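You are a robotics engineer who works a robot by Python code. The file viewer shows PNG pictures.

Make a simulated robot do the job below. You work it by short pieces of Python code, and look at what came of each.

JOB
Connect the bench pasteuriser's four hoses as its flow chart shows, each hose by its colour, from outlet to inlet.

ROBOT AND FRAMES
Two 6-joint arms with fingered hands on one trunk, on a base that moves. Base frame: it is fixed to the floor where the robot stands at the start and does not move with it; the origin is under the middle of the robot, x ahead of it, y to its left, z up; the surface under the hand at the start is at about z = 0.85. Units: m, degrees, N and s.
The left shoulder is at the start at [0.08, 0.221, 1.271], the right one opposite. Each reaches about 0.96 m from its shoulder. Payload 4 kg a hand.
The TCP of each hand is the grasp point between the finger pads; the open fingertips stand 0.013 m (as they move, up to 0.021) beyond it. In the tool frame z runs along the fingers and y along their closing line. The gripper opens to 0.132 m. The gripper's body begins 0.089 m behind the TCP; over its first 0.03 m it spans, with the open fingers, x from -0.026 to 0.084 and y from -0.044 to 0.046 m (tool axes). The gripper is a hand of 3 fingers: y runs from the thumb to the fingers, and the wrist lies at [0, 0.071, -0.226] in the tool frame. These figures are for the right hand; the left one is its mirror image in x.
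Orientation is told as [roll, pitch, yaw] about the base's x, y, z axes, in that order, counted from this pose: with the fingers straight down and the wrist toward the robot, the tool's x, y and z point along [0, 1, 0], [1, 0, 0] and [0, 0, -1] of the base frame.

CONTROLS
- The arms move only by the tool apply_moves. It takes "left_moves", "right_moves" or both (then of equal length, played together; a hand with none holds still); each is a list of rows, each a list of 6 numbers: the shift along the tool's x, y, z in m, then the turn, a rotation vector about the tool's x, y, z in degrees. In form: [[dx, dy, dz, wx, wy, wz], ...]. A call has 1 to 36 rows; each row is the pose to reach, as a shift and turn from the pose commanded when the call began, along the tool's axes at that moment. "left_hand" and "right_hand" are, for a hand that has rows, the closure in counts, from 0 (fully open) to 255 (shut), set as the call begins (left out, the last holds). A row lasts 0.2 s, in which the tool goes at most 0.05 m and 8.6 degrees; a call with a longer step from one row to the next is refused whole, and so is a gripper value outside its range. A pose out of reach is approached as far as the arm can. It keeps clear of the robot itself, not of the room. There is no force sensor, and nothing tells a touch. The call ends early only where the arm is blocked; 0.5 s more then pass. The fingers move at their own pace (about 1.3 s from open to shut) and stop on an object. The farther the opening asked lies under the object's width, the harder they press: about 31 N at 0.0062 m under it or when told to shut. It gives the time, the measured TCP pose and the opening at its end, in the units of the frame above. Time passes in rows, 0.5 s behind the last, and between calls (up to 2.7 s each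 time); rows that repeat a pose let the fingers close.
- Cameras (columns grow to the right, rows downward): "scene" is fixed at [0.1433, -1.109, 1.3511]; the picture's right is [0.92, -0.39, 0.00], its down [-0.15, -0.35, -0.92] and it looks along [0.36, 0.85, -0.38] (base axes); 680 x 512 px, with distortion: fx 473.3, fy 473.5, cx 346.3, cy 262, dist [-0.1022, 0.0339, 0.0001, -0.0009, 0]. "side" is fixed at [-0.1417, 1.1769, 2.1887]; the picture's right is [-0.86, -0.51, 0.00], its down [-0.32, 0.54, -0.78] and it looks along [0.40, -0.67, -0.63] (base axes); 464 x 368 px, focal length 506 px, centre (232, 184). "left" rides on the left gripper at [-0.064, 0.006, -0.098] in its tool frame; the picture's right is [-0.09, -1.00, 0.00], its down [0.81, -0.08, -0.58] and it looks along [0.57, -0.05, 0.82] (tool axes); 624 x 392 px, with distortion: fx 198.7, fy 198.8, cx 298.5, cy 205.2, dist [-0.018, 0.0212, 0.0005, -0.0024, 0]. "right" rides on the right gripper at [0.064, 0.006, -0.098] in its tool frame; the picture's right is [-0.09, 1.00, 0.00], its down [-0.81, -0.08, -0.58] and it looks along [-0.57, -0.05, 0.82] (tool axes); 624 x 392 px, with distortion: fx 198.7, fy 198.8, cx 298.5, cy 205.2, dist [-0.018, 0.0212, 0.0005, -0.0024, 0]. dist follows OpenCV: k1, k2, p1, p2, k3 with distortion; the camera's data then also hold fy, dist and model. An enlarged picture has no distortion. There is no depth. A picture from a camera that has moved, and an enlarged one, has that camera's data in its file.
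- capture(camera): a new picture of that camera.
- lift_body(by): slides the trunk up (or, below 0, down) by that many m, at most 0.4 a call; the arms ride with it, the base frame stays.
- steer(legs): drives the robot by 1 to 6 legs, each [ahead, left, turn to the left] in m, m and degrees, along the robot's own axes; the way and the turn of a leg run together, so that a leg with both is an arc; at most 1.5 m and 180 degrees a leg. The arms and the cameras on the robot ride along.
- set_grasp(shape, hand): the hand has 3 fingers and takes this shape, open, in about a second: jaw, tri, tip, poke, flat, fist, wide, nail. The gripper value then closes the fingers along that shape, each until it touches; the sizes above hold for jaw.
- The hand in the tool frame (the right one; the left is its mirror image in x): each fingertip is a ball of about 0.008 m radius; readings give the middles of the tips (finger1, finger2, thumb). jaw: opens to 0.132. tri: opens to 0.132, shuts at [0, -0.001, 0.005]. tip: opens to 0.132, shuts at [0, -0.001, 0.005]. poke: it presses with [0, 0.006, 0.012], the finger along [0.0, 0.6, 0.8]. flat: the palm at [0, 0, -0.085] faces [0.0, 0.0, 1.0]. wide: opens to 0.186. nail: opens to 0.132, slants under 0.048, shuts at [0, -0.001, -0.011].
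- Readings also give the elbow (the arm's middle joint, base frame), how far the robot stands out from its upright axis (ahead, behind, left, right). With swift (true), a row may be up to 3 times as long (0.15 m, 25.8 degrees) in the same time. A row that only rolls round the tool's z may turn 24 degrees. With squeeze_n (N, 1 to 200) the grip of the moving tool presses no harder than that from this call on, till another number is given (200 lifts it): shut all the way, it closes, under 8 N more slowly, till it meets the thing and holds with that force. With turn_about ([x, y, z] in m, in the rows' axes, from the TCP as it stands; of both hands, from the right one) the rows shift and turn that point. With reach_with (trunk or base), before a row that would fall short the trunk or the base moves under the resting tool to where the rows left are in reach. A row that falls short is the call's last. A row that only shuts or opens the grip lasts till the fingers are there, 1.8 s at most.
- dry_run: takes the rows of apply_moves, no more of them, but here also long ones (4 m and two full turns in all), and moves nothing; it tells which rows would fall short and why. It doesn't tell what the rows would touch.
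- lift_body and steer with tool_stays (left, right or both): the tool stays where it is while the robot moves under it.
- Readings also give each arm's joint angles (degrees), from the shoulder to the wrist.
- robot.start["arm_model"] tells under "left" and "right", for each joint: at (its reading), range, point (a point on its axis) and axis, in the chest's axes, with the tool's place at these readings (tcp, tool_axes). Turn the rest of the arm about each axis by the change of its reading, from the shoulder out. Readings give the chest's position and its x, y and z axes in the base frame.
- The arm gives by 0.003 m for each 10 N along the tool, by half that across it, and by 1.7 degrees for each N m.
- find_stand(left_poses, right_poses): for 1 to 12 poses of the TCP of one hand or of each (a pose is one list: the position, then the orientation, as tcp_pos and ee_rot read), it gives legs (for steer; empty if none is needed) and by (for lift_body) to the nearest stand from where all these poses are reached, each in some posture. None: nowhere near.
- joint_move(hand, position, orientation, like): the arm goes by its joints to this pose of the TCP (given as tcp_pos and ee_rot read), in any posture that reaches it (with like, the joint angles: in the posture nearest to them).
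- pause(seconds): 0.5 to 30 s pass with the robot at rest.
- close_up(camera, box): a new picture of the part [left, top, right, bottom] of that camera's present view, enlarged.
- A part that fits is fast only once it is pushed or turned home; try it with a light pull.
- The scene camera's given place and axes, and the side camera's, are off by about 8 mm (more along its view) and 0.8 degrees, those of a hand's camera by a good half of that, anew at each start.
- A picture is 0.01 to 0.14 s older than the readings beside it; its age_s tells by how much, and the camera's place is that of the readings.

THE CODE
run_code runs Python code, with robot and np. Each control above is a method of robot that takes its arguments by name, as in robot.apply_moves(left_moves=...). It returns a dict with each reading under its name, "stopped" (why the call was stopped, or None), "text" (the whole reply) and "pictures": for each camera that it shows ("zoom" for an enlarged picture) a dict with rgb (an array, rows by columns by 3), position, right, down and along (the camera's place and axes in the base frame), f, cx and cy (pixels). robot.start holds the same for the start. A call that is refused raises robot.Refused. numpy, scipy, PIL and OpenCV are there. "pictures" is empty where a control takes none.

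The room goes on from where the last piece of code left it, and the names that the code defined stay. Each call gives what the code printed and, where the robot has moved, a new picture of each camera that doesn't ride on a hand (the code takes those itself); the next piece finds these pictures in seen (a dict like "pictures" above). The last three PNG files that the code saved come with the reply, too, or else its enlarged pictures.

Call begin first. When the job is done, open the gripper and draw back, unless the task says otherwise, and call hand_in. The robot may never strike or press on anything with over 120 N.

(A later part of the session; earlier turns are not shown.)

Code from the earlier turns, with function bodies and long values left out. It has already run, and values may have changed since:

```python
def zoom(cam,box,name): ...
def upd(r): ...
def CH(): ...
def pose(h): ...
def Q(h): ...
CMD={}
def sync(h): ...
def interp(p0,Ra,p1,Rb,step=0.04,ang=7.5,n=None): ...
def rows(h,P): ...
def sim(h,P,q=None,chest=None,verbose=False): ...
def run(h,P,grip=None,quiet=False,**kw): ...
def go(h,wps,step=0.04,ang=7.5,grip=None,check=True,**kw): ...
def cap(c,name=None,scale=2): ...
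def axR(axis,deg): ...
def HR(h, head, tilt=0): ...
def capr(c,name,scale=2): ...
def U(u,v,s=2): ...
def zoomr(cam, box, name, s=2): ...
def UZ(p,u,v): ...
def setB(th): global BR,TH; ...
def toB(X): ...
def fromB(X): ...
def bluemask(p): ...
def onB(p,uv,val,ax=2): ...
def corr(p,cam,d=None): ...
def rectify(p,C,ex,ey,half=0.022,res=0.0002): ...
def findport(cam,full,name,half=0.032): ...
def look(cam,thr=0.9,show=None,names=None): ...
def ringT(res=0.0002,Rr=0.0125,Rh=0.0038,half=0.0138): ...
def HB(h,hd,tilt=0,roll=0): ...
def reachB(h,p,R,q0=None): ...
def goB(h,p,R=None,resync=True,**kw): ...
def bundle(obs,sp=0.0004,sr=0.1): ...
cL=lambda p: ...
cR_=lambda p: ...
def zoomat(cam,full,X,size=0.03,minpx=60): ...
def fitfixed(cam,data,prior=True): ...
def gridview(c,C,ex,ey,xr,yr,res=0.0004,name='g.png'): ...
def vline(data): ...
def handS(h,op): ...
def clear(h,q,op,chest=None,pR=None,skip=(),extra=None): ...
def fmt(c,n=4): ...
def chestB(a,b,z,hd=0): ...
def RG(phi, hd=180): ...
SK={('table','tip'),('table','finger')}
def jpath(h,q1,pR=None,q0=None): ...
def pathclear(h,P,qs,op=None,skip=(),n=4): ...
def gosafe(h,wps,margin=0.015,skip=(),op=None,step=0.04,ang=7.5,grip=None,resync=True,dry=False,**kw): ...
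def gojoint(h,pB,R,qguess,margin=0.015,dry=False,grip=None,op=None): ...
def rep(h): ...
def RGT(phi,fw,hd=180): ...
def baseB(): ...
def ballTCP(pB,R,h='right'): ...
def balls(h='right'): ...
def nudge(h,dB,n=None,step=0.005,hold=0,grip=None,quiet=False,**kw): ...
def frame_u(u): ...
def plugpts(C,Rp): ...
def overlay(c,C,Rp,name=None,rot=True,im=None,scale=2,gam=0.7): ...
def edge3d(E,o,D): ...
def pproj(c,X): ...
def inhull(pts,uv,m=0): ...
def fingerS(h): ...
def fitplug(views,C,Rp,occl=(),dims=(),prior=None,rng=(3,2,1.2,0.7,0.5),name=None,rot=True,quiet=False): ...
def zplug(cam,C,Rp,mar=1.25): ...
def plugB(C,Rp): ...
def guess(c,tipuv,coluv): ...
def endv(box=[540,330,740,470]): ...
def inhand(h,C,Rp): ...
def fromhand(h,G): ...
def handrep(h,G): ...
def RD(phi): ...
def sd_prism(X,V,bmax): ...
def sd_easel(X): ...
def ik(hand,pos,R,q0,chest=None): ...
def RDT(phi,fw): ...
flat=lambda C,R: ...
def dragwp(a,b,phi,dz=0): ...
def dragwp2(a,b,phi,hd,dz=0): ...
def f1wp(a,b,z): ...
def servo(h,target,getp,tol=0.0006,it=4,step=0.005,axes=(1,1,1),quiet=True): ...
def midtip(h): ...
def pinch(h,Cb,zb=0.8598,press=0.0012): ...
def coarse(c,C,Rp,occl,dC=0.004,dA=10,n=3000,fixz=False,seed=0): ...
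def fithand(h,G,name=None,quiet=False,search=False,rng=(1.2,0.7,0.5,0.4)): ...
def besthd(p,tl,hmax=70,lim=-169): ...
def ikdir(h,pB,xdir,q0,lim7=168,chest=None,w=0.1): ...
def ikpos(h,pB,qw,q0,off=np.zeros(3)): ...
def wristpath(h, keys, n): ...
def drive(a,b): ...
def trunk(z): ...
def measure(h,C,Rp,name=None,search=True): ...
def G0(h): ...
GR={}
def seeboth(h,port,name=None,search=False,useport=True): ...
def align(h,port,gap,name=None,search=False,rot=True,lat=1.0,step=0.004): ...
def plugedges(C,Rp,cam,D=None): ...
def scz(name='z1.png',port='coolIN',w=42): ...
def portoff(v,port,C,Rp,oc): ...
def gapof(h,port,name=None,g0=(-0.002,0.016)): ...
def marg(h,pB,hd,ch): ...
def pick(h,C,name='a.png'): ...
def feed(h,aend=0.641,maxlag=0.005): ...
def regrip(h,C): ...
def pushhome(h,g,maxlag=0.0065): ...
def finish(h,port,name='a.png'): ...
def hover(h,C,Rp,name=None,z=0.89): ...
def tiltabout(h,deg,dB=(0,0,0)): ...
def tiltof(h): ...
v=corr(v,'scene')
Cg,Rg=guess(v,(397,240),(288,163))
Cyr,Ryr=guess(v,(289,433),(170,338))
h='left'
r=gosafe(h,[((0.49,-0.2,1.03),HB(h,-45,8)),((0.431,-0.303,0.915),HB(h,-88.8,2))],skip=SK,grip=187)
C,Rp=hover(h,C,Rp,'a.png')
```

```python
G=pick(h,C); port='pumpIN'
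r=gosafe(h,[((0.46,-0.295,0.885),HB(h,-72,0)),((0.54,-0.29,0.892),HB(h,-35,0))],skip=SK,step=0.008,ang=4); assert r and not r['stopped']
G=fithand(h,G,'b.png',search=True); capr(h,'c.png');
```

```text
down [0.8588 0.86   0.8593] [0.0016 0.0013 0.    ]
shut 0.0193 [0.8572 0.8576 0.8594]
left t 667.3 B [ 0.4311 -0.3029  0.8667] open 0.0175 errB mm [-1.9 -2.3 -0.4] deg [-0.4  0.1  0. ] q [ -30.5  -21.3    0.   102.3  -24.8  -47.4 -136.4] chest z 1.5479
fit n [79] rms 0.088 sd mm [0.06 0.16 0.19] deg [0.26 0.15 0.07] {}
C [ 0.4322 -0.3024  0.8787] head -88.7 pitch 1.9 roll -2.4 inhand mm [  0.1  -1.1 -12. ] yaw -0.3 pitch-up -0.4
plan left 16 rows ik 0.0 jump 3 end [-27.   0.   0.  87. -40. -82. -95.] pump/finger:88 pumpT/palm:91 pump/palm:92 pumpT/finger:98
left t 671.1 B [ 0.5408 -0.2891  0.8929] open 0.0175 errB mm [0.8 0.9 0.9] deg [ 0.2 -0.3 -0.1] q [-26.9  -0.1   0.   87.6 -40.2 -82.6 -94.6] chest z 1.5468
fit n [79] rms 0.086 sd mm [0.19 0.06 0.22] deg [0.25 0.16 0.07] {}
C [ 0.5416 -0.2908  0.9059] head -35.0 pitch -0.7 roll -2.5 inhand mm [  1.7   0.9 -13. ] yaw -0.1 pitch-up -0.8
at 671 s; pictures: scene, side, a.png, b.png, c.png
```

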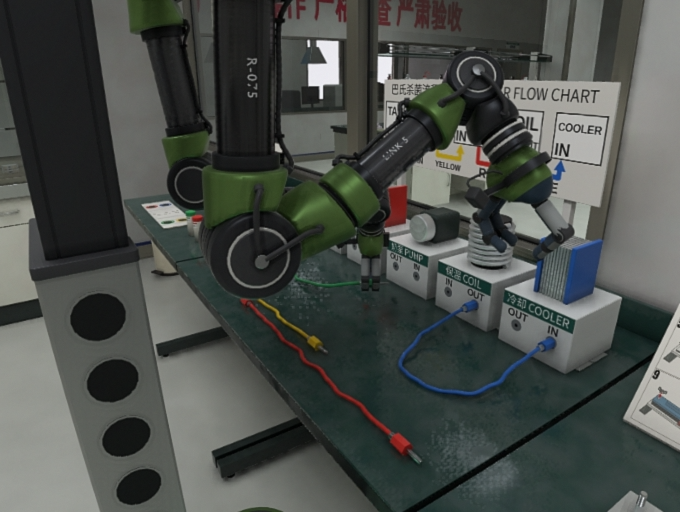

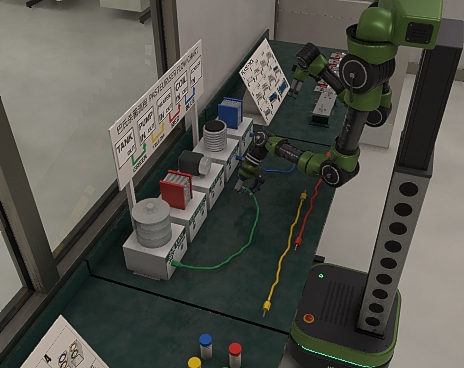

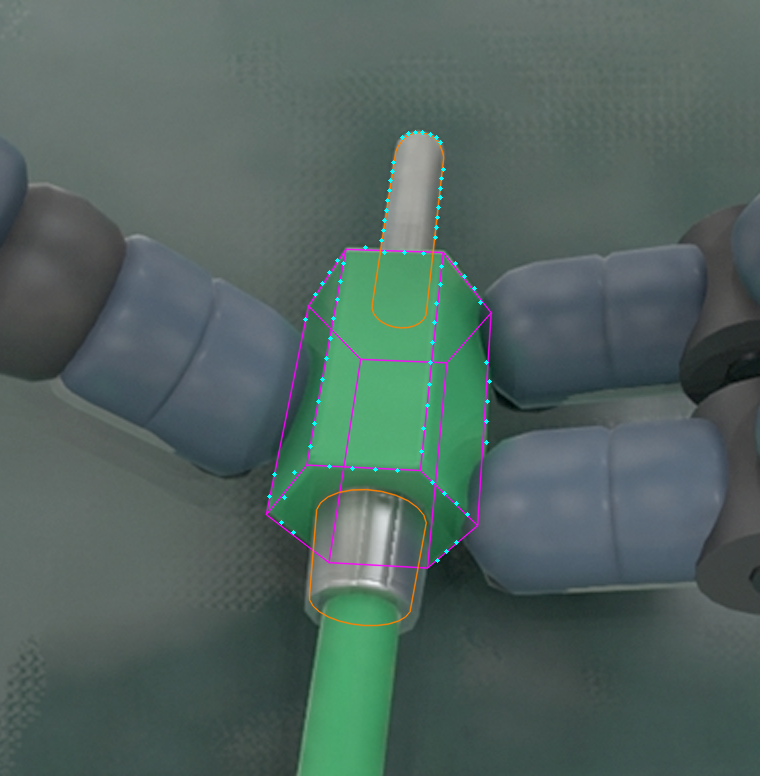

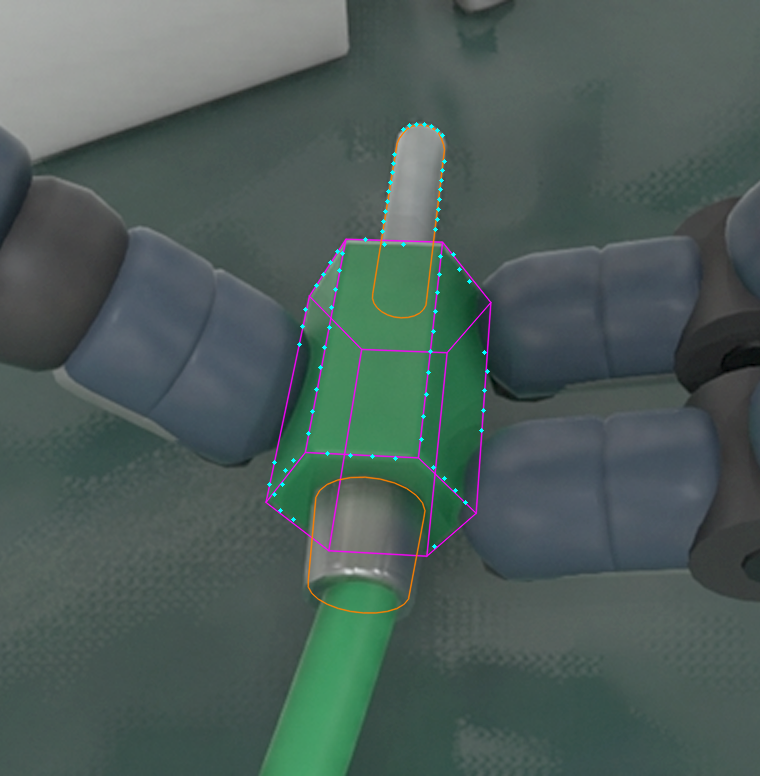

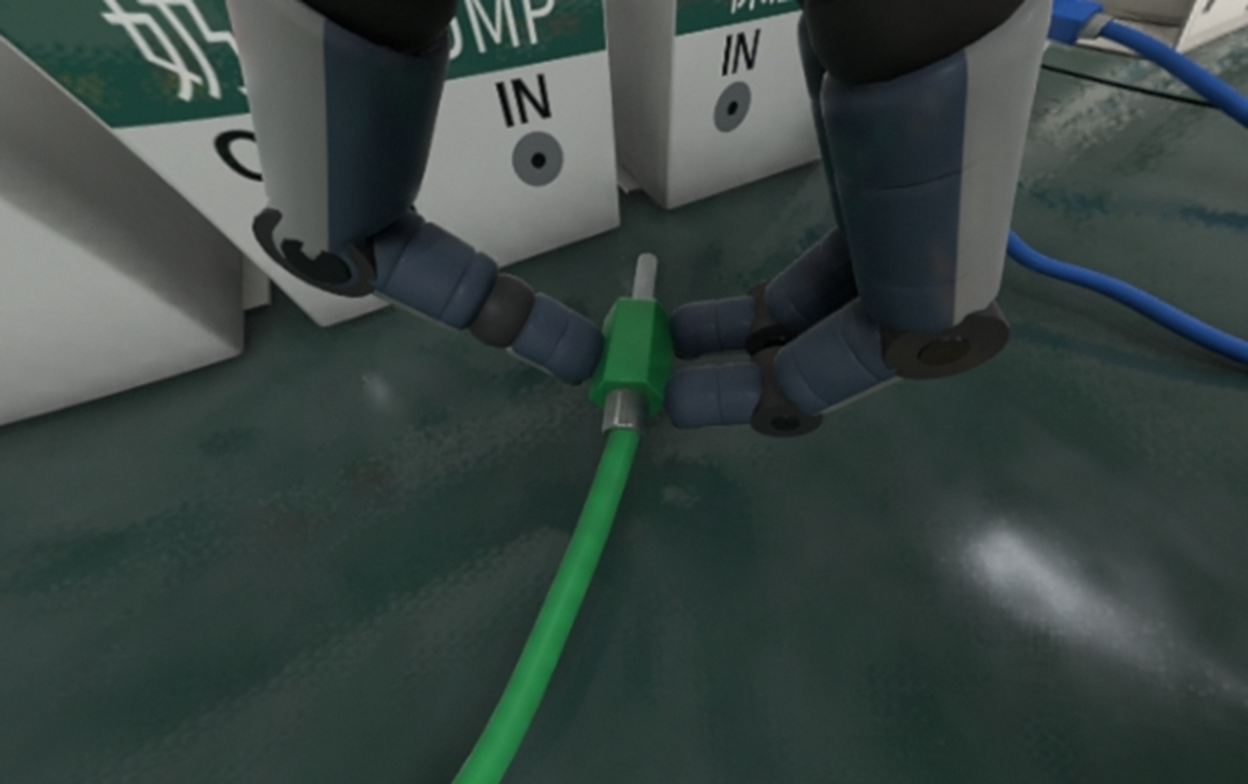

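```python
r=gosafe(h,[((0.592,-0.3087,0.889),HB(h,0,1))],skip=SK,step=0.008,ang=4); assert r and not r['stopped']
GR[h]=fithand(h,G,search=True); sync(h)
align(h,port,0.014); align(h,port,0.006,lat=0.7,rot=False); seeboth(h,port,'a.png'); rep(h); print(tiltof(h))
zoom('side',[160,130,270,215],'b.png'); zoom('scene',[350,180,480,310],'c.png'); print(fmt(clear(h,Q(h),0.017,pR=pose(h))[:6]))
```

```text
plan left 9 rows ik 0.0 jump 3 end [-25.  16.   0.  66. -36. -99. -65.] pumpT/flange:48 pumpT/palm:51 pump/finger:53 pump/palm:53
left t 673.4 B [ 0.5905 -0.3092  0.8875] open 0.0152 errB mm [-1.5 -0.5 -1.5] deg [ 0.2  0.2 -0.1] q [-25.5  15.3   0.   67.5 -36.5 -99.5 -65.1] chest z 1.5478
fit n [70] rms 0.085 sd mm [0.18 0.08 0.21] deg [0.38 0.13 0.11] {}
C [ 0.5934 -0.3082  0.9006] head -3.7 pitch -2.1 roll -20.0 inhand mm [  3.1  -1.1 -13.1] yaw 3.6 pitch-up -2.9
fit n [68] rms 0.103 sd mm [0.27 0.11 0.32] deg [0.39 0.16 0.17] {}
  port 0.89 off [-0.2  1.4] | tip-port mm [-29.1  -3.7  -4.2] yaw -5.3 pitch -1.3 | inhand mm [  4.   -0.6 -11.6] yaw 5.2 pitch-up -2.0
fit n [35] rms 0.091 sd mm [0.3  0.15 0.41] deg [0.52 0.25 0.27] {}
  port 0.90 off [-0.4 -0.6] | tip-port mm [-13.9   0.4  10.8] yaw 0.6 pitch 5.4 | inhand mm [  2.6   0.6 -14.2] yaw 4.8 pitch-up 3.0
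fit n [54] rms 0.1 sd mm [0.22 0.12 0.31] deg [0.47 0.29 0.19] {}
  port 0.86 off [-0.4  0.4] | tip-port mm [-2.2  1.5  1.2] yaw 1.4 pitch 9.1 | inhand mm [  6.   -0.3 -11.4] yaw 4.2 pitch-up 6.7
left t 681.4 B [ 0.6162 -0.3095  0.8843] open 0.015 errB mm [2.6 0.7 1.2] deg [-0.3 -0.4  0.3] q [-24.2  19.8   0.   60.3 -35.3 -98.7 -59.1] chest z 1.5478
2.4081135449720645
table/tip:21 pump/finger:25 table/finger:26 pumpT/flange:27
at 681 s; pictures: scene, side, a.png, b.png, c.png
```

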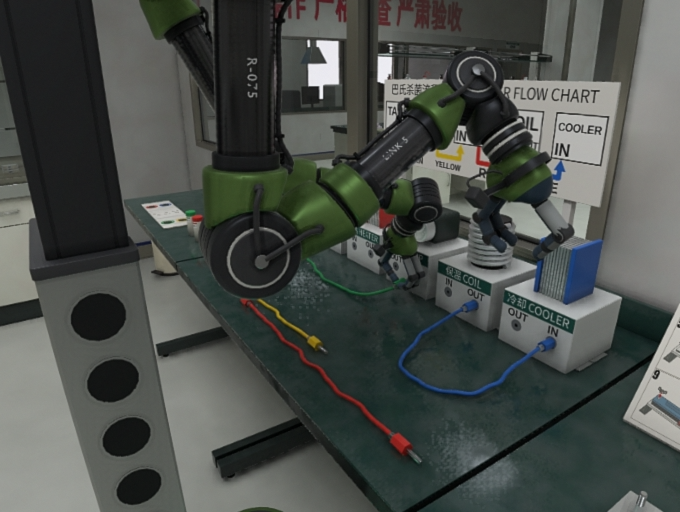

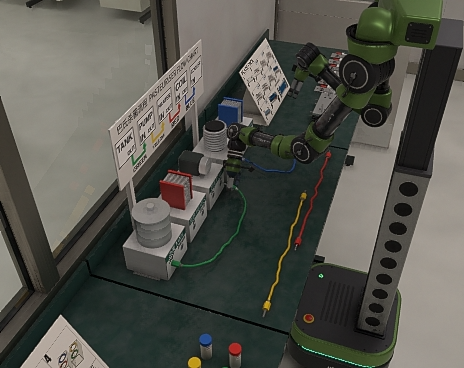

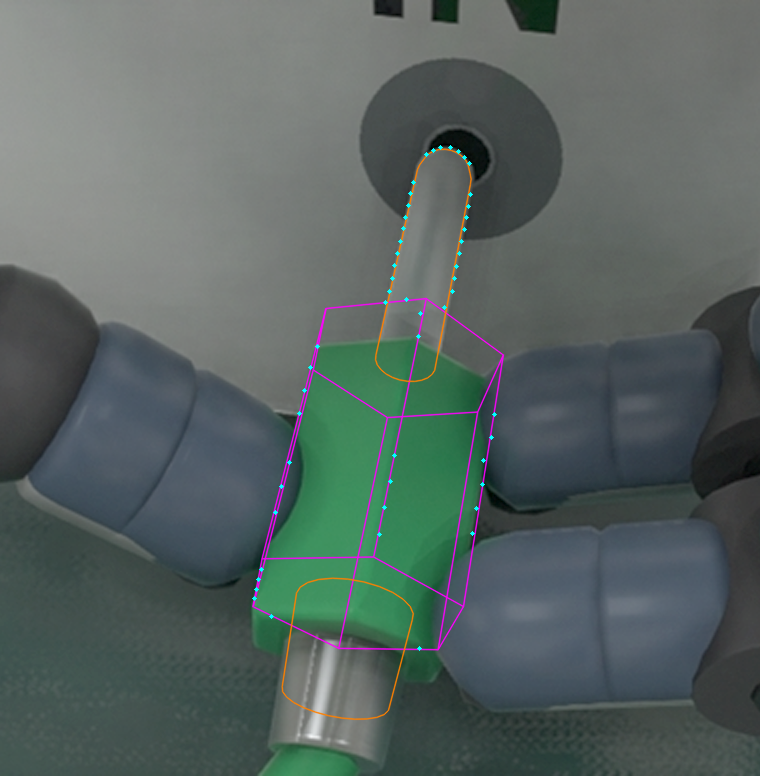

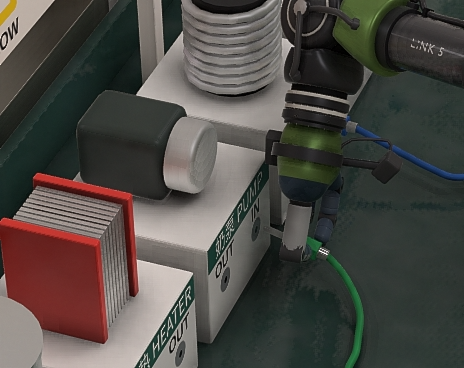

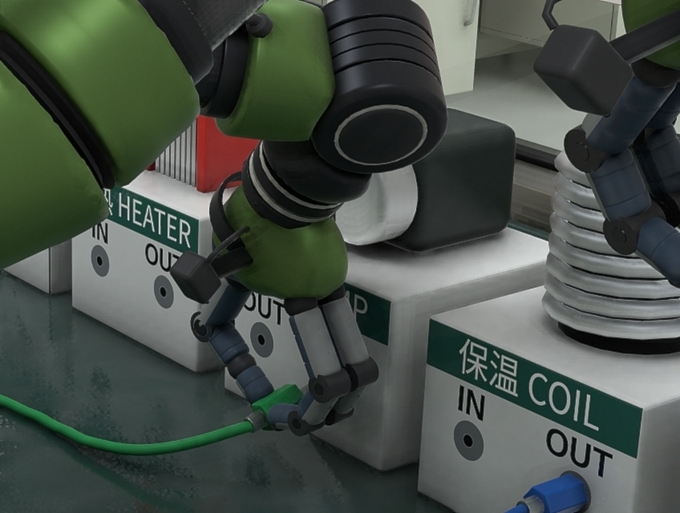

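```python
C0,R0p=fromhand(h,GR[h]); oc=fingerS(h); v=zplug(h,C0-BR[:,0]*0.003,R0p,1.45)
best=[]
for dp in(0,6,12,18):
    Rp=axR(BR[:,1],-dp)@R0p; C=C0-BR[:,0]*0.003
    C,Rp=coarse(v,C,Rp,oc,dC=0.004,dA=7,seed=dp)
    C,Rp,x=fitplug([v],C,Rp,occl=oc,rng=(1.2,0.7,0.5,0.4),name='p%d.png'%dp); print(dp,plugB(C,Rp),handrep(h,inhand(h,C,Rp))); best.append((C,Rp))
```

```text
fit n [70] rms 0.087 sd mm [0.14 0.08 0.17] deg [0.37 0.16 0.12] {}
0 C [ 0.6194 -0.3085  0.8928] head 0.3 pitch 16.8 roll -20.4 inhand mm [ 3.6 -0.7 -8.3] yaw 5.2 pitch-up 14.4
fit n [70] rms 0.088 sd mm [0.14 0.08 0.17] deg [0.37 0.16 0.12] {}
6 C [ 0.6194 -0.3085  0.8928] head 0.3 pitch 16.9 roll -20.5 inhand mm [ 3.6 -0.7 -8.3] yaw 5.2 pitch-up 14.4
fit n [70] rms 0.087 sd mm [0.14 0.08 0.17] deg [0.37 0.16 0.12] {}
12 C [ 0.6194 -0.3085  0.8928] head 0.3 pitch 16.8 roll -20.4 inhand mm [ 3.6 -0.7 -8.3] yaw 5.2 pitch-up 14.4
fit n [64] rms 0.08 sd mm [0.13 0.08 0.15] deg [0.39 0.23 0.16] {}
18 C [ 0.619  -0.3086  0.8929] head -0.3 pitch 21.0 roll -20.7 inhand mm [ 3.3 -0.6 -8.5] yaw 5.8 pitch-up 18.6
at 681 s; pictures: p6.png, p12.png, p18.png
```

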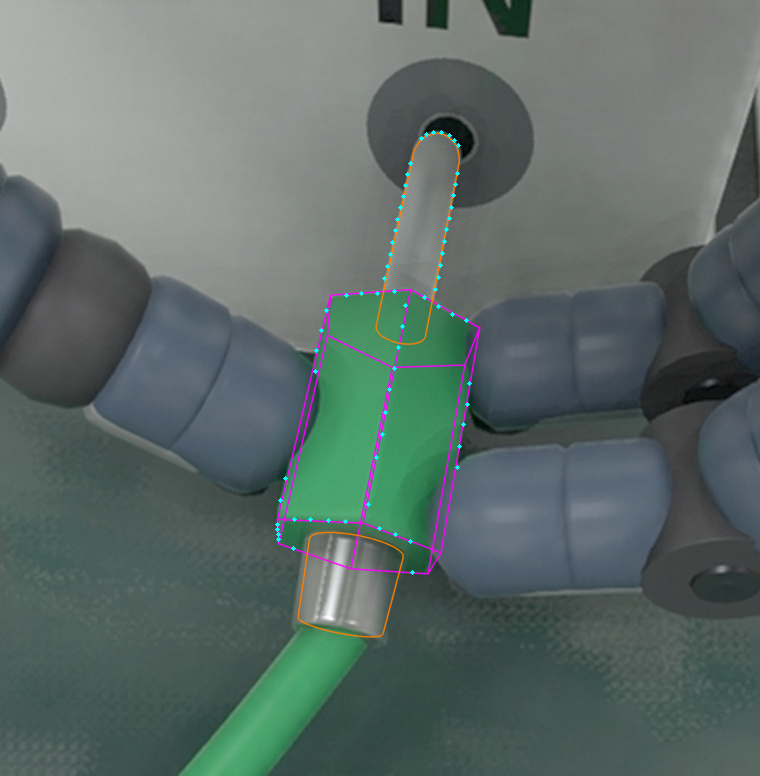

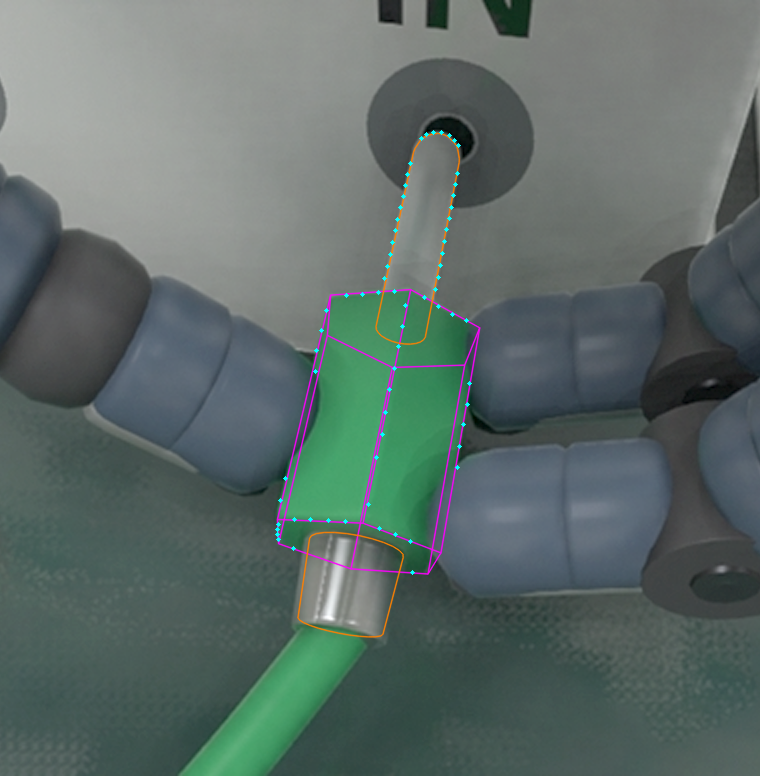

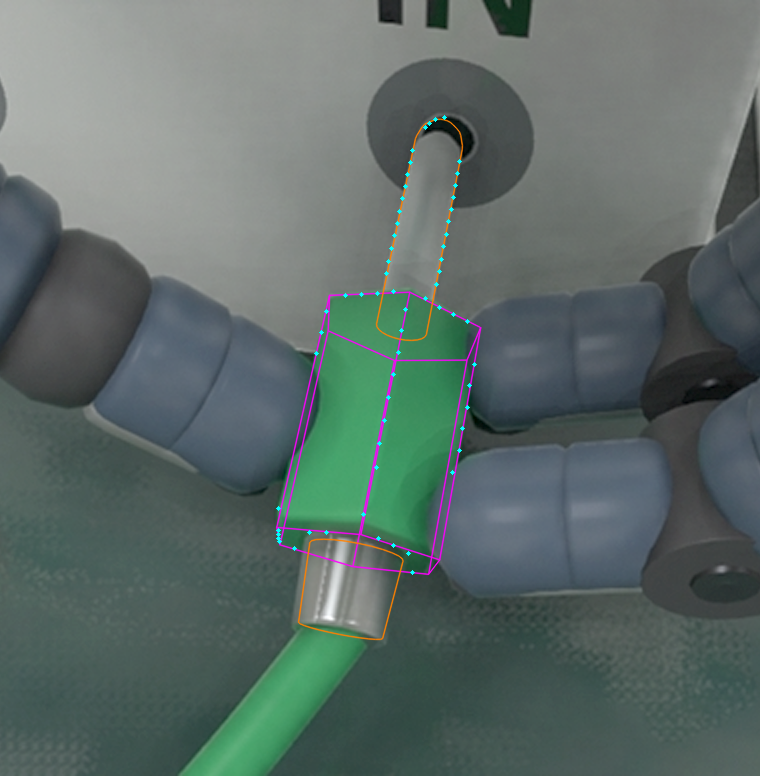

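```python
GR[h]=inhand(h,*best[0]); C,Rp,X,tip=seeboth(h,port)
sph=tip-Rp[:,0]*0.0031; e=toB(X-sph); print(e)
p,R=CMD[h]; W=[(0.001,e[1],e[2]-0.0004),(0.003,e[1],e[2]-0.0006),(0.0055,e[1],e[2]-0.0006),(e[0]-0.001,e[1],e[2]-0.0006),(e[0]+0.001,e[1],e[2]-0.0003),(e[0]+0.0015,e[1],e[2]+0.0005),(e[0]+0.002,e[1],e[2]+0.003),(e[0]+0.002,e[1],e[2]+0.006),(e[0]+0.0025,e[1],e[2]+0.009)]
r=run(h,[(p+fromB(w),R) for w in W])
def refit(h,name=None,pitches=(0,6,12)):
    C0,R0p=fromhand(h,GR[h]); oc=fingerS(h); v=zplug(h,C0,R0p,1.45); out=[]
    for dp in pitches:
        C,Rp=coarse(v,C0,axR(BR[:,1],dp)@R0p,oc,dC=0.003,dA=6,seed=abs(dp))
        C,Rp,x=fitplug([v],C,Rp,occl=oc,rng=(1.2,0.7,0.5,0.4),name='p%d.png'%dp); print(dp,plugB(C,Rp),handrep(h,inhand(h,C,Rp))); out.append((C,Rp))
    return out
best=refit(h,pitches=(6,14))
```

```text
fit n [70] rms 0.084 sd mm [0.14 0.08 0.17] deg [0.4  0.16 0.13] {}
  port 0.86 off [-0.4  0.4] | tip-port mm [-5.7  0.9  3.8] yaw 0.3 pitch 16.9 | inhand mm [ 3.6 -0.7 -8.3] yaw 5.2 pitch-up 14.5
[ 0.0087 -0.0009 -0.0029]
left t 683.7 B [ 0.6247 -0.3105  0.8907] open 0.0152 errB mm [-0.1  0.5  1.5] deg [-0.4  0.   0.3] q [-23.8  21.4   0.   58.8 -35.4 -98.7 -59.7] chest z 1.5478
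fit n [52] rms 0.095 sd mm [0.28 0.14 0.31] deg [0.47 0.31 0.25] {}
6 C [ 0.627  -0.3102  0.8976] head 1.0 pitch 4.7 roll -22.1 inhand mm [ 2.6 -0.  -6.8] yaw 4.6 pitch-up 2.7
fit n [53] rms 0.097 sd mm [0.28 0.14 0.31] deg [0.46 0.31 0.25] {}
14 C [ 0.6269 -0.3103  0.8977] head 1.0 pitch 4.6 roll -22.3 inhand mm [ 2.4  0.  -6.9] yaw 4.6 pitch-up 2.6
at 684 s; pictures: scene, side, p6.png, p14.png
```

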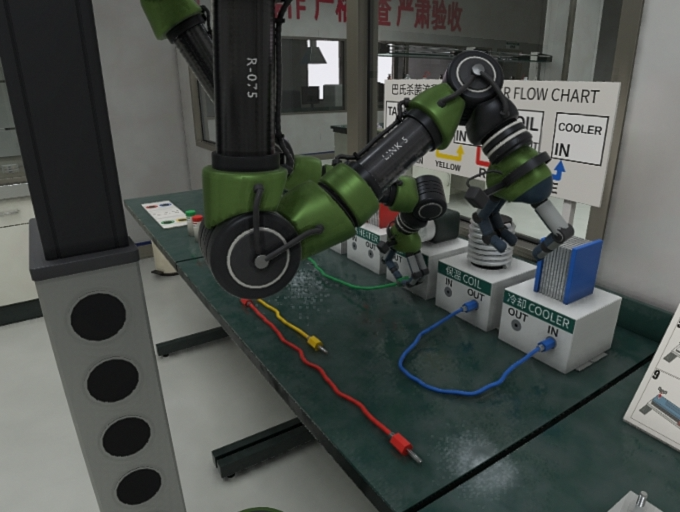

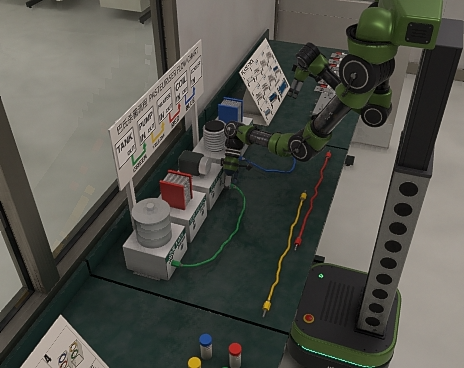

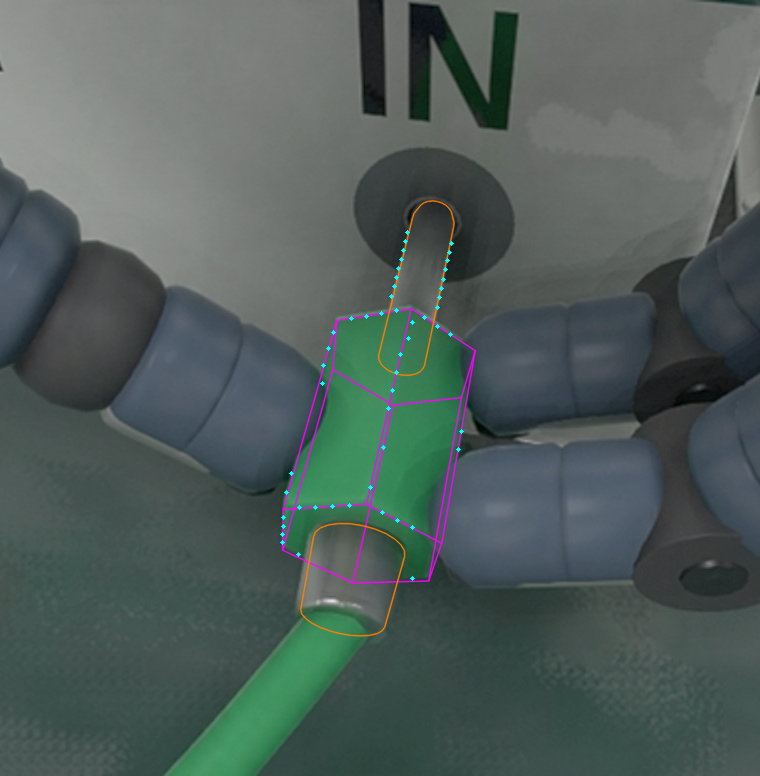

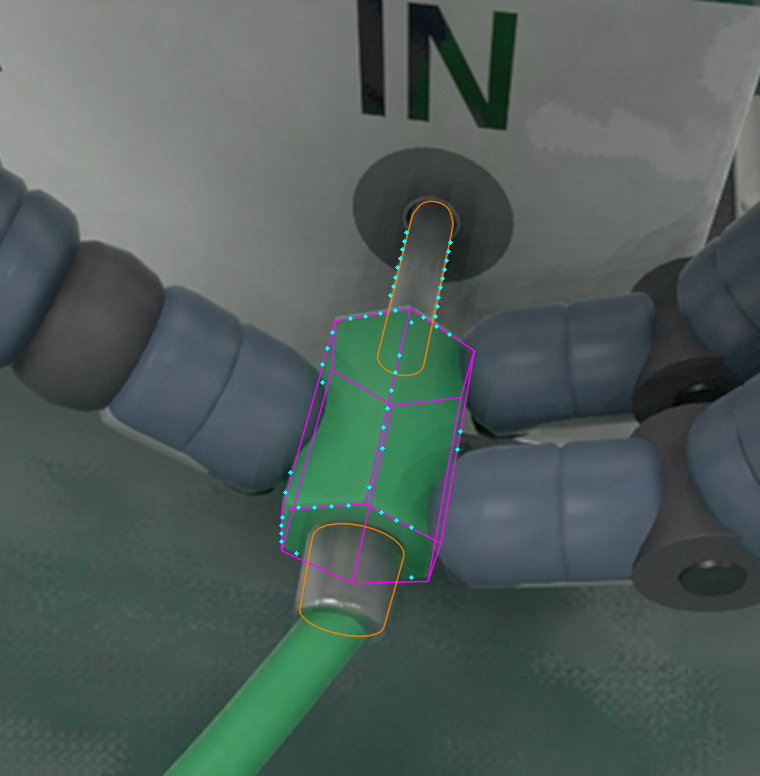

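```python
p,R=CMD[h]; W=[(0.001,0.0003,0.0015),(0.0025,0.0006,0.003),(0.0045,0.0007,0.0037),(0.0065,0.0007,0.004),(0.0085,0.0007,0.004),(0.0105,0.0007,0.004),(0.012,0.0007,0.004),(0.0135,0.0007,0.004)]
r=run(h,[(p+fromB(w),R) for w in W])
g,C,Rp=gapof(h,port,'a.png',g0=(0.006,0.026)); zoom('side',[160,130,270,215],'b.png');
```

```text
left t 685.5 B [ 0.6353 -0.309   0.8943] open 0.015 errB mm [-3.   1.3  1.1] deg [-0.3 -0.1  0.3] q [-23.3  23.4   0.   56.3 -35.5 -97.9 -59.9] chest z 1.5469
  pumpIN: gap 15.5 mm roll 33 score 1.64 | ring 0.91 off [-0.2  0. ]
at 686 s; pictures: scene, side, a.png, b.png
```

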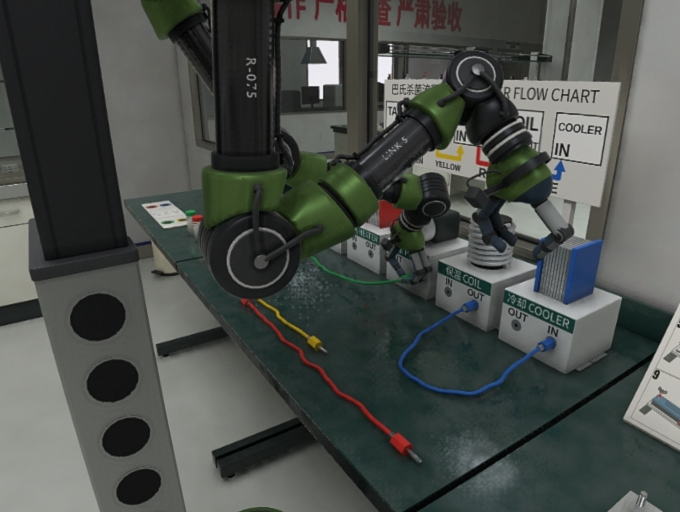

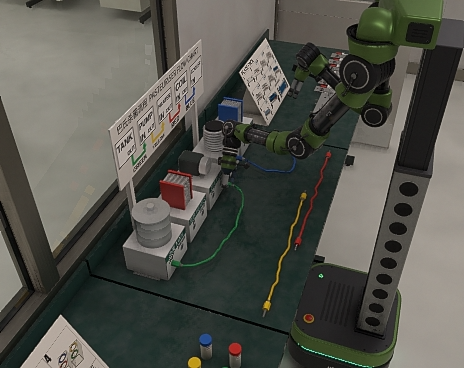

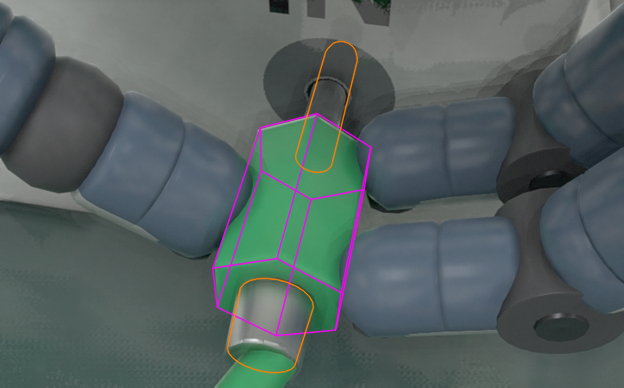

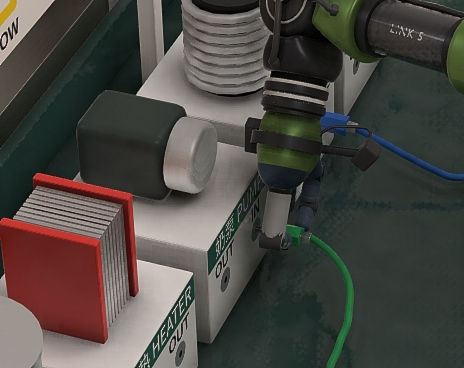

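```python
nudge(h,(0.004,0,0),step=0.0015); g,C,Rp=gapof(h,port,'b.png',g0=(0.006,0.02))
if g<0.0145:
    nudge(h,(-0.002,0,0),grip=194,hold=2); sync(h); pB=toB(pose(h)[0])
    r=run(h,interp(*CMD[h],fromB((pB[0]-0.008,-0.3087,0.8895)),HB(h,0,2.5),0.003,2))
    g,C,Rp=gapof(h,port,'a.png',g0=(0.002,0.024)); print(toB(C))
```

```text
left t 686.4 B [ 0.6409 -0.3092  0.8931] open 0.015 errB mm [-1.3  1.1 -0.1] deg [-0.3 -0.1  0.3] q [-23.1  24.2   0.   55.1 -35.6 -97.5 -59.8] chest z 1.5469
  pumpIN: gap 11.0 mm roll 33 score 1.64 | ring 0.90 off [-0.8  0.4]
left t 687.7 B [ 0.641  -0.3108  0.8963] open 0.0326 errB mm [ 0.7 -0.5  3.1] deg [-0.2 -0.1  0.3] q [-23.1  24.2   0.   55.3 -35.6 -97.8 -59.9] chest z 1.5471
left t 689.6 B [ 0.6344 -0.3072  0.8884] open 0.0327 errB mm [ 1.4  1.5 -1.1] deg [-0.3 -0.   0.1] q [-23.3  21.4   0.   58.6 -37.  -94.9 -64. ] chest z 1.5471
  pumpIN: gap 13.0 mm roll 48 score 1.27 | ring 0.87 off [0.2 0.6]
[ 0.6393 -0.3082  0.9017]
at 690 s; pictures: scene, side, b.png, a.png
```

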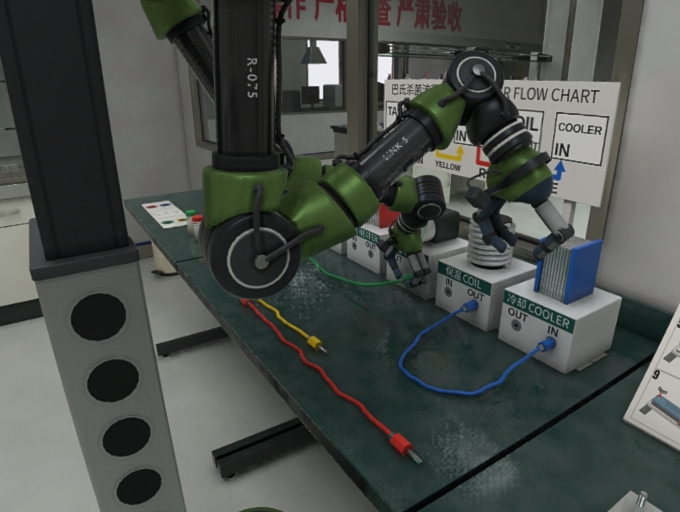

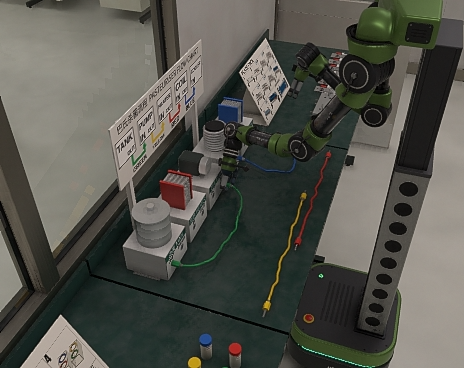

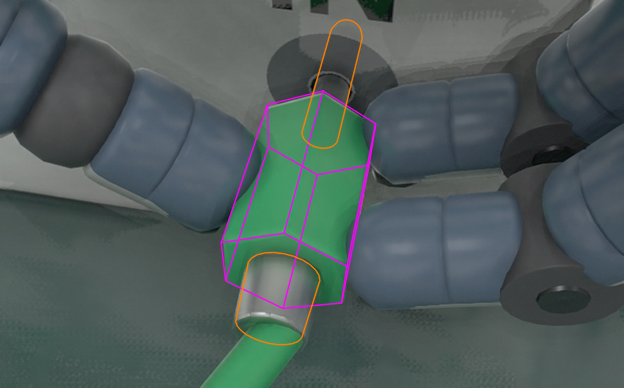

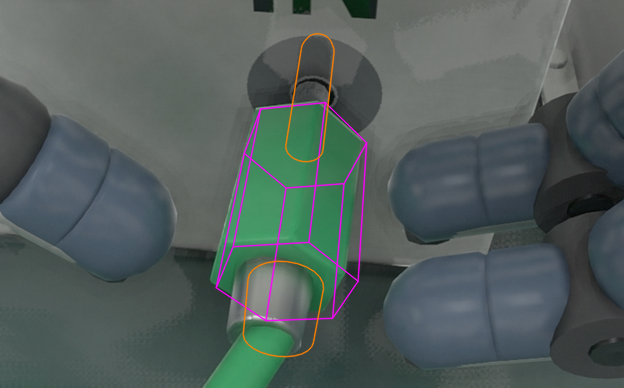

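```python
regrip(h,C); pushhome(h,g); g,C,Rp=gapof(h,port,'a.png'); zoom('side',[160,130,270,215],'b.png');
```

```text
regrip [ 0.5 -0.   0.6] 0.014 [[ 0.6166 -0.3178  0.8999]
 [ 0.6406 -0.3226  0.9005]
 [ 0.6295 -0.2919  0.9019]]
  a 0.6298 left 12.8 lag 2.3 open 0.0135 [0.2 0. ]
  a 0.6295 left 13.0 lag 5.0 open 0.0134 [-0.2 -0.2]
  a 0.6300 left 12.5 lag 7.0 open 0.0138 [-0.2 -0.3]
  pumpIN: gap 12.5 mm roll 36 score 1.30 | ring 0.88 off [ 0. -1.]
at 694 s; pictures: scene, side, a.png, b.png
```

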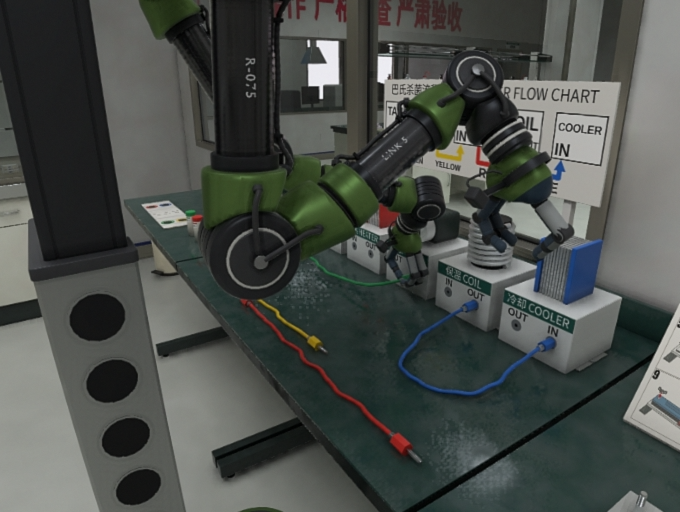

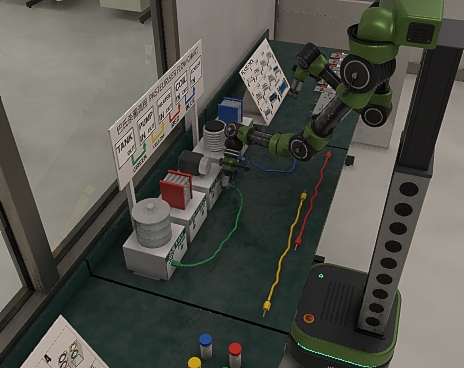

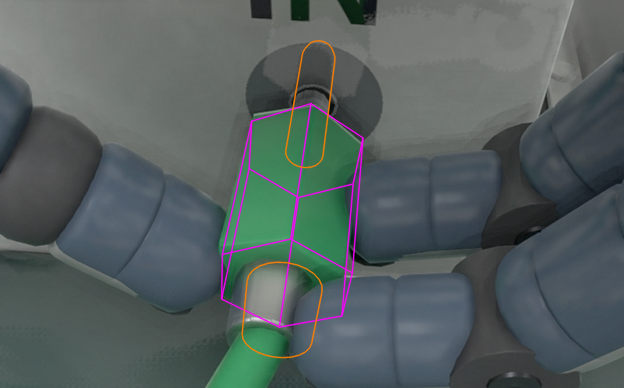

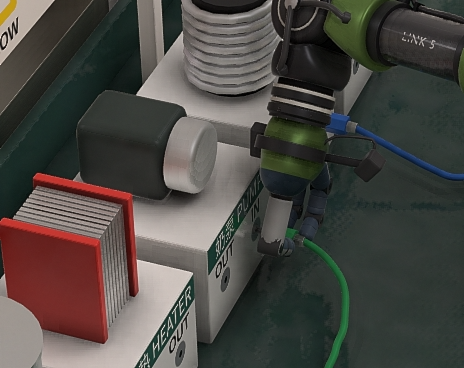

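```python
nudge(h,(-0.004,-0.002,0),step=0.0015); g,C,Rp=gapof(h,port,'b.png'); pushhome(h,g); g,C,Rp=gapof(h,port,'a.png')
```

```text
left t 694.7 B [ 0.6306 -0.3086  0.8896] open 0.0138 errB mm [-2.5  2.1  1.6] deg [0.  0.  0.2] q [-23.7  21.3   0.   58.6 -36.9 -95.2 -63.8] chest z 1.5472
  pumpIN: gap 11.0 mm roll 39 score 1.44 | ring 0.87 off [-0.2  0. ]
  a 0.6308 left 10.8 lag 4.8 open 0.0137 [2.1 1.1]
  a 0.6323 left 9.3 lag 5.8 open 0.0137 [-0.3  0.3]
  a 0.6357 left 5.9 lag 4.8 open 0.0137 [1.2 0. ]
  a 0.6367 left 4.8 lag 6.3 open 0.0137 [0.7 1. ]
  a 0.6392 left 2.4 lag 6.3 open 0.0137 [ 1.5 -0.4]
  a 0.6404 left 1.2 lag 6.6 open 0.0137 [ 1.4 -0.4]
  pumpIN: gap 1.7 mm roll 39 score 1.61 | ring 0.89 off [-0.8 -1. ]
at 699 s; pictures: scene, side, b.png, a.png
```

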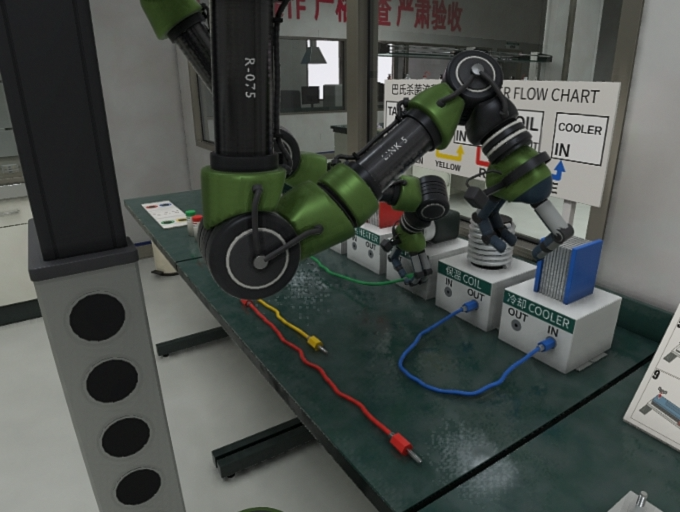

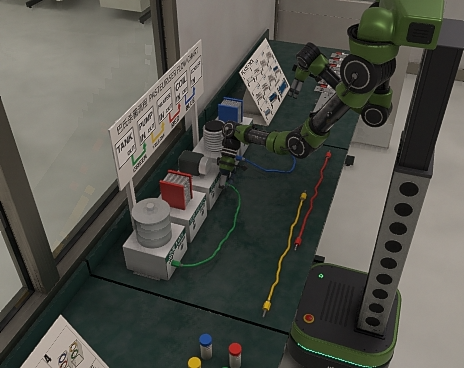

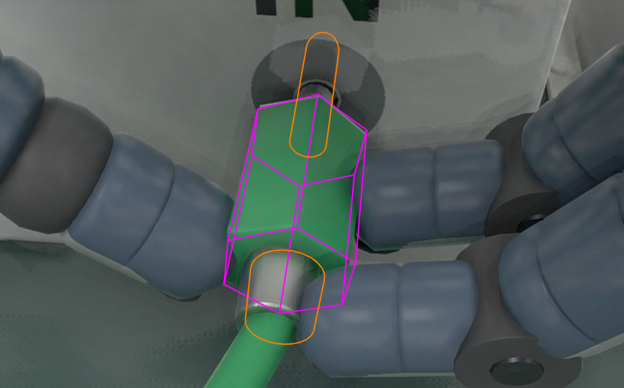

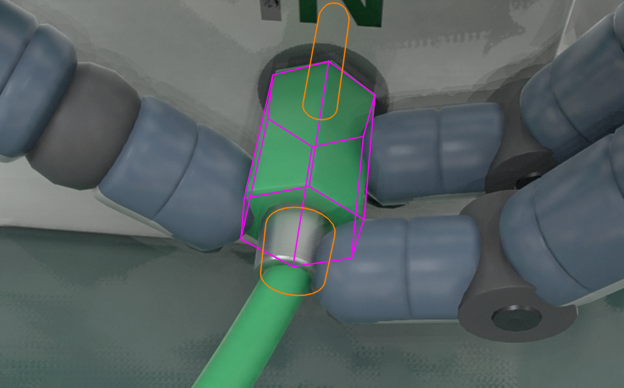

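```python
nudge(h,(0,-0.0008,0))
for i in range(3):
    nudge(h,(0.0012,0,0),hold=1); g,C,Rp=gapof(h,port,'a.png',g0=(-0.003,0.006))
    if toB(CMD[h][0]-pose(h)[0])[0]>0.008: break
```

```text
left t 699.5 B [ 0.6416 -0.3099  0.8871] open 0.0137 errB mm [-5.4  1.6 -0.9] deg [-0.   0.1  0.2] q [-23.2  23.8   0.   54.5 -37.  -93.7 -63.2] chest z 1.5479
left t 699.9 B [ 0.6438 -0.3099  0.8881] open 0.0137 errB mm [-4.5  1.6  0.1] deg [-0.   0.1  0.2] q [-23.2  24.    0.   54.2 -36.9 -93.7 -63.2] chest z 1.5479
  pumpIN: gap -0.2 mm roll 39 score 1.54 | ring 0.83 off [-0.8  0.4]
left t 700.5 B [ 0.6439 -0.3099  0.888 ] open 0.0137 errB mm [-5.6  1.6  0. ] deg [-0.   0.1  0.2] q [-23.1  24.2   0.   53.9 -36.9 -93.6 -63.2] chest z 1.548
  pumpIN: gap 0.0 mm roll 39 score 1.51 | ring 0.82 off [-0.8  0.6]
left t 701.0 B [ 0.6439 -0.3098  0.888 ] open 0.0137 errB mm [-6.8  1.7  0. ] deg [0.1 0.1 0.2] q [-23.1  24.2   0.   53.9 -36.9 -93.6 -63.1] chest z 1.5479
  pumpIN: gap 0.0 mm roll 39 score 1.58 | ring 0.82 off [-0.8  0.6]
at 701 s; pictures: scene, side, a.png
```

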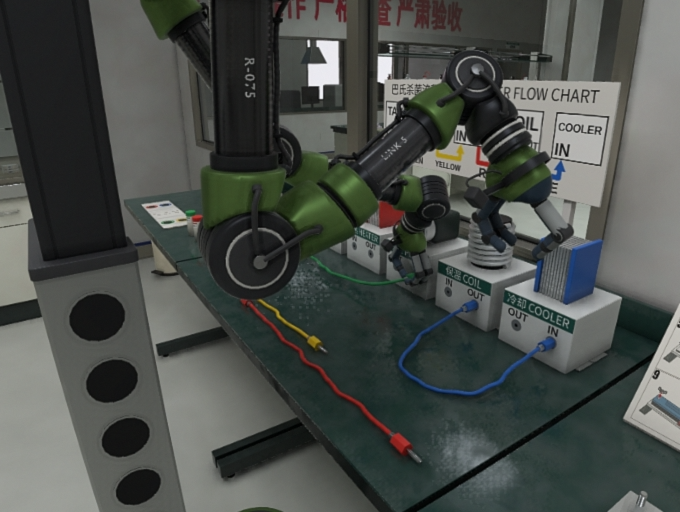

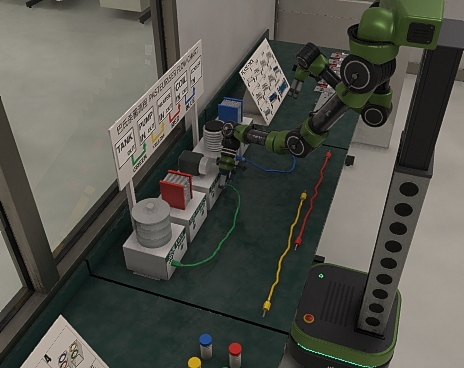

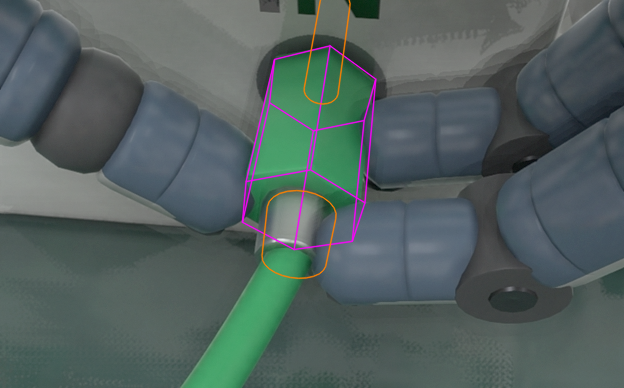

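```python
def finish(h,port,name='a.png',back=0.011,grip=178):
    lag=toB(CMD[h][0]-pose(h)[0])[0]
    nudge(h,(-lag-0.002,0,0),step=0.002); g,_,_=gapof(h,port,g0=(-0.003,0.008))
    nudge(h,(0.0075,0,0),step=0.002); nudge(h,(-0.0045,0,0),step=0.002,quiet=True)
    nudge(h,(0,0,0),grip=grip,hold=2,quiet=True); nudge(h,(-back,0,0),step=0.005,quiet=True); gapof(h,port,g0=(-0.004,0.008))
    nudge(h,(-0.004,0,0.035),step=0.01)
    return gapof(h,port,name,g0=(-0.004,0.008))
finish(h,port)
r=gosafe(h,[((0.52,-0.31,0.99),HB(h,-10,5))],skip=SK,margin=0.004); assert r and not r['stopped']
scz('b.png',port,45); capr(h,'c.png');
```

```text
left t 702.3 B [ 0.6432 -0.31    0.8884] open 0.0131 errB mm [1.4 1.5 0.4] deg [ 0.  -0.2  0.1] q [-23.3  23.2   0.   55.6 -36.9 -94.  -63.3] chest z 1.5474
  pumpIN: gap 0.0 mm roll 45 score 1.55 | ring 0.84 off [-0.4  0.4]
left t 703.4 B [ 0.6438 -0.31    0.8882] open 0.0131 errB mm [-5.5  1.5  0.2] deg [0.2 0.3 0.3] q [-23.2  24.2   0.   54.  -36.9 -93.7 -63.3] chest z 1.5468
  pumpIN: gap -0.5 mm roll 45 score 1.67 | ring 0.83 off [ 1.  -0.2]
left t 708.1 B [ 0.6297 -0.3126  0.9227] open 0.0401 errB mm [-0.2 -1.1 -0.3] deg [ 0.  -0.1  0.1] q [ -24.    19.5    0.    67.3  -37.4 -100.8  -67.7] chest z 1.5476
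  pumpIN: gap 0.0 mm roll 39 score 1.70 | ring 0.83 off [-0.8  0.2]
plan left 4 rows ik 0.0 jump 10 end [ -31.    0.    0.  103.  -41. -110.  -80.] pump/finger:44 pumpT/palm:44 pump/tip:44 coil/finger:49
left t 709.4 B [ 0.5208 -0.308   0.9912] open 0.0401 errB mm [0.8 2.  1.2] deg [ 0.2 -0.3 -0.2] q [ -31.4    0.1    0.   103.3  -41.9 -109.7  -79.5] chest z 1.5471
at 709 s; pictures: scene, side, a.png, b.png, c.png
```

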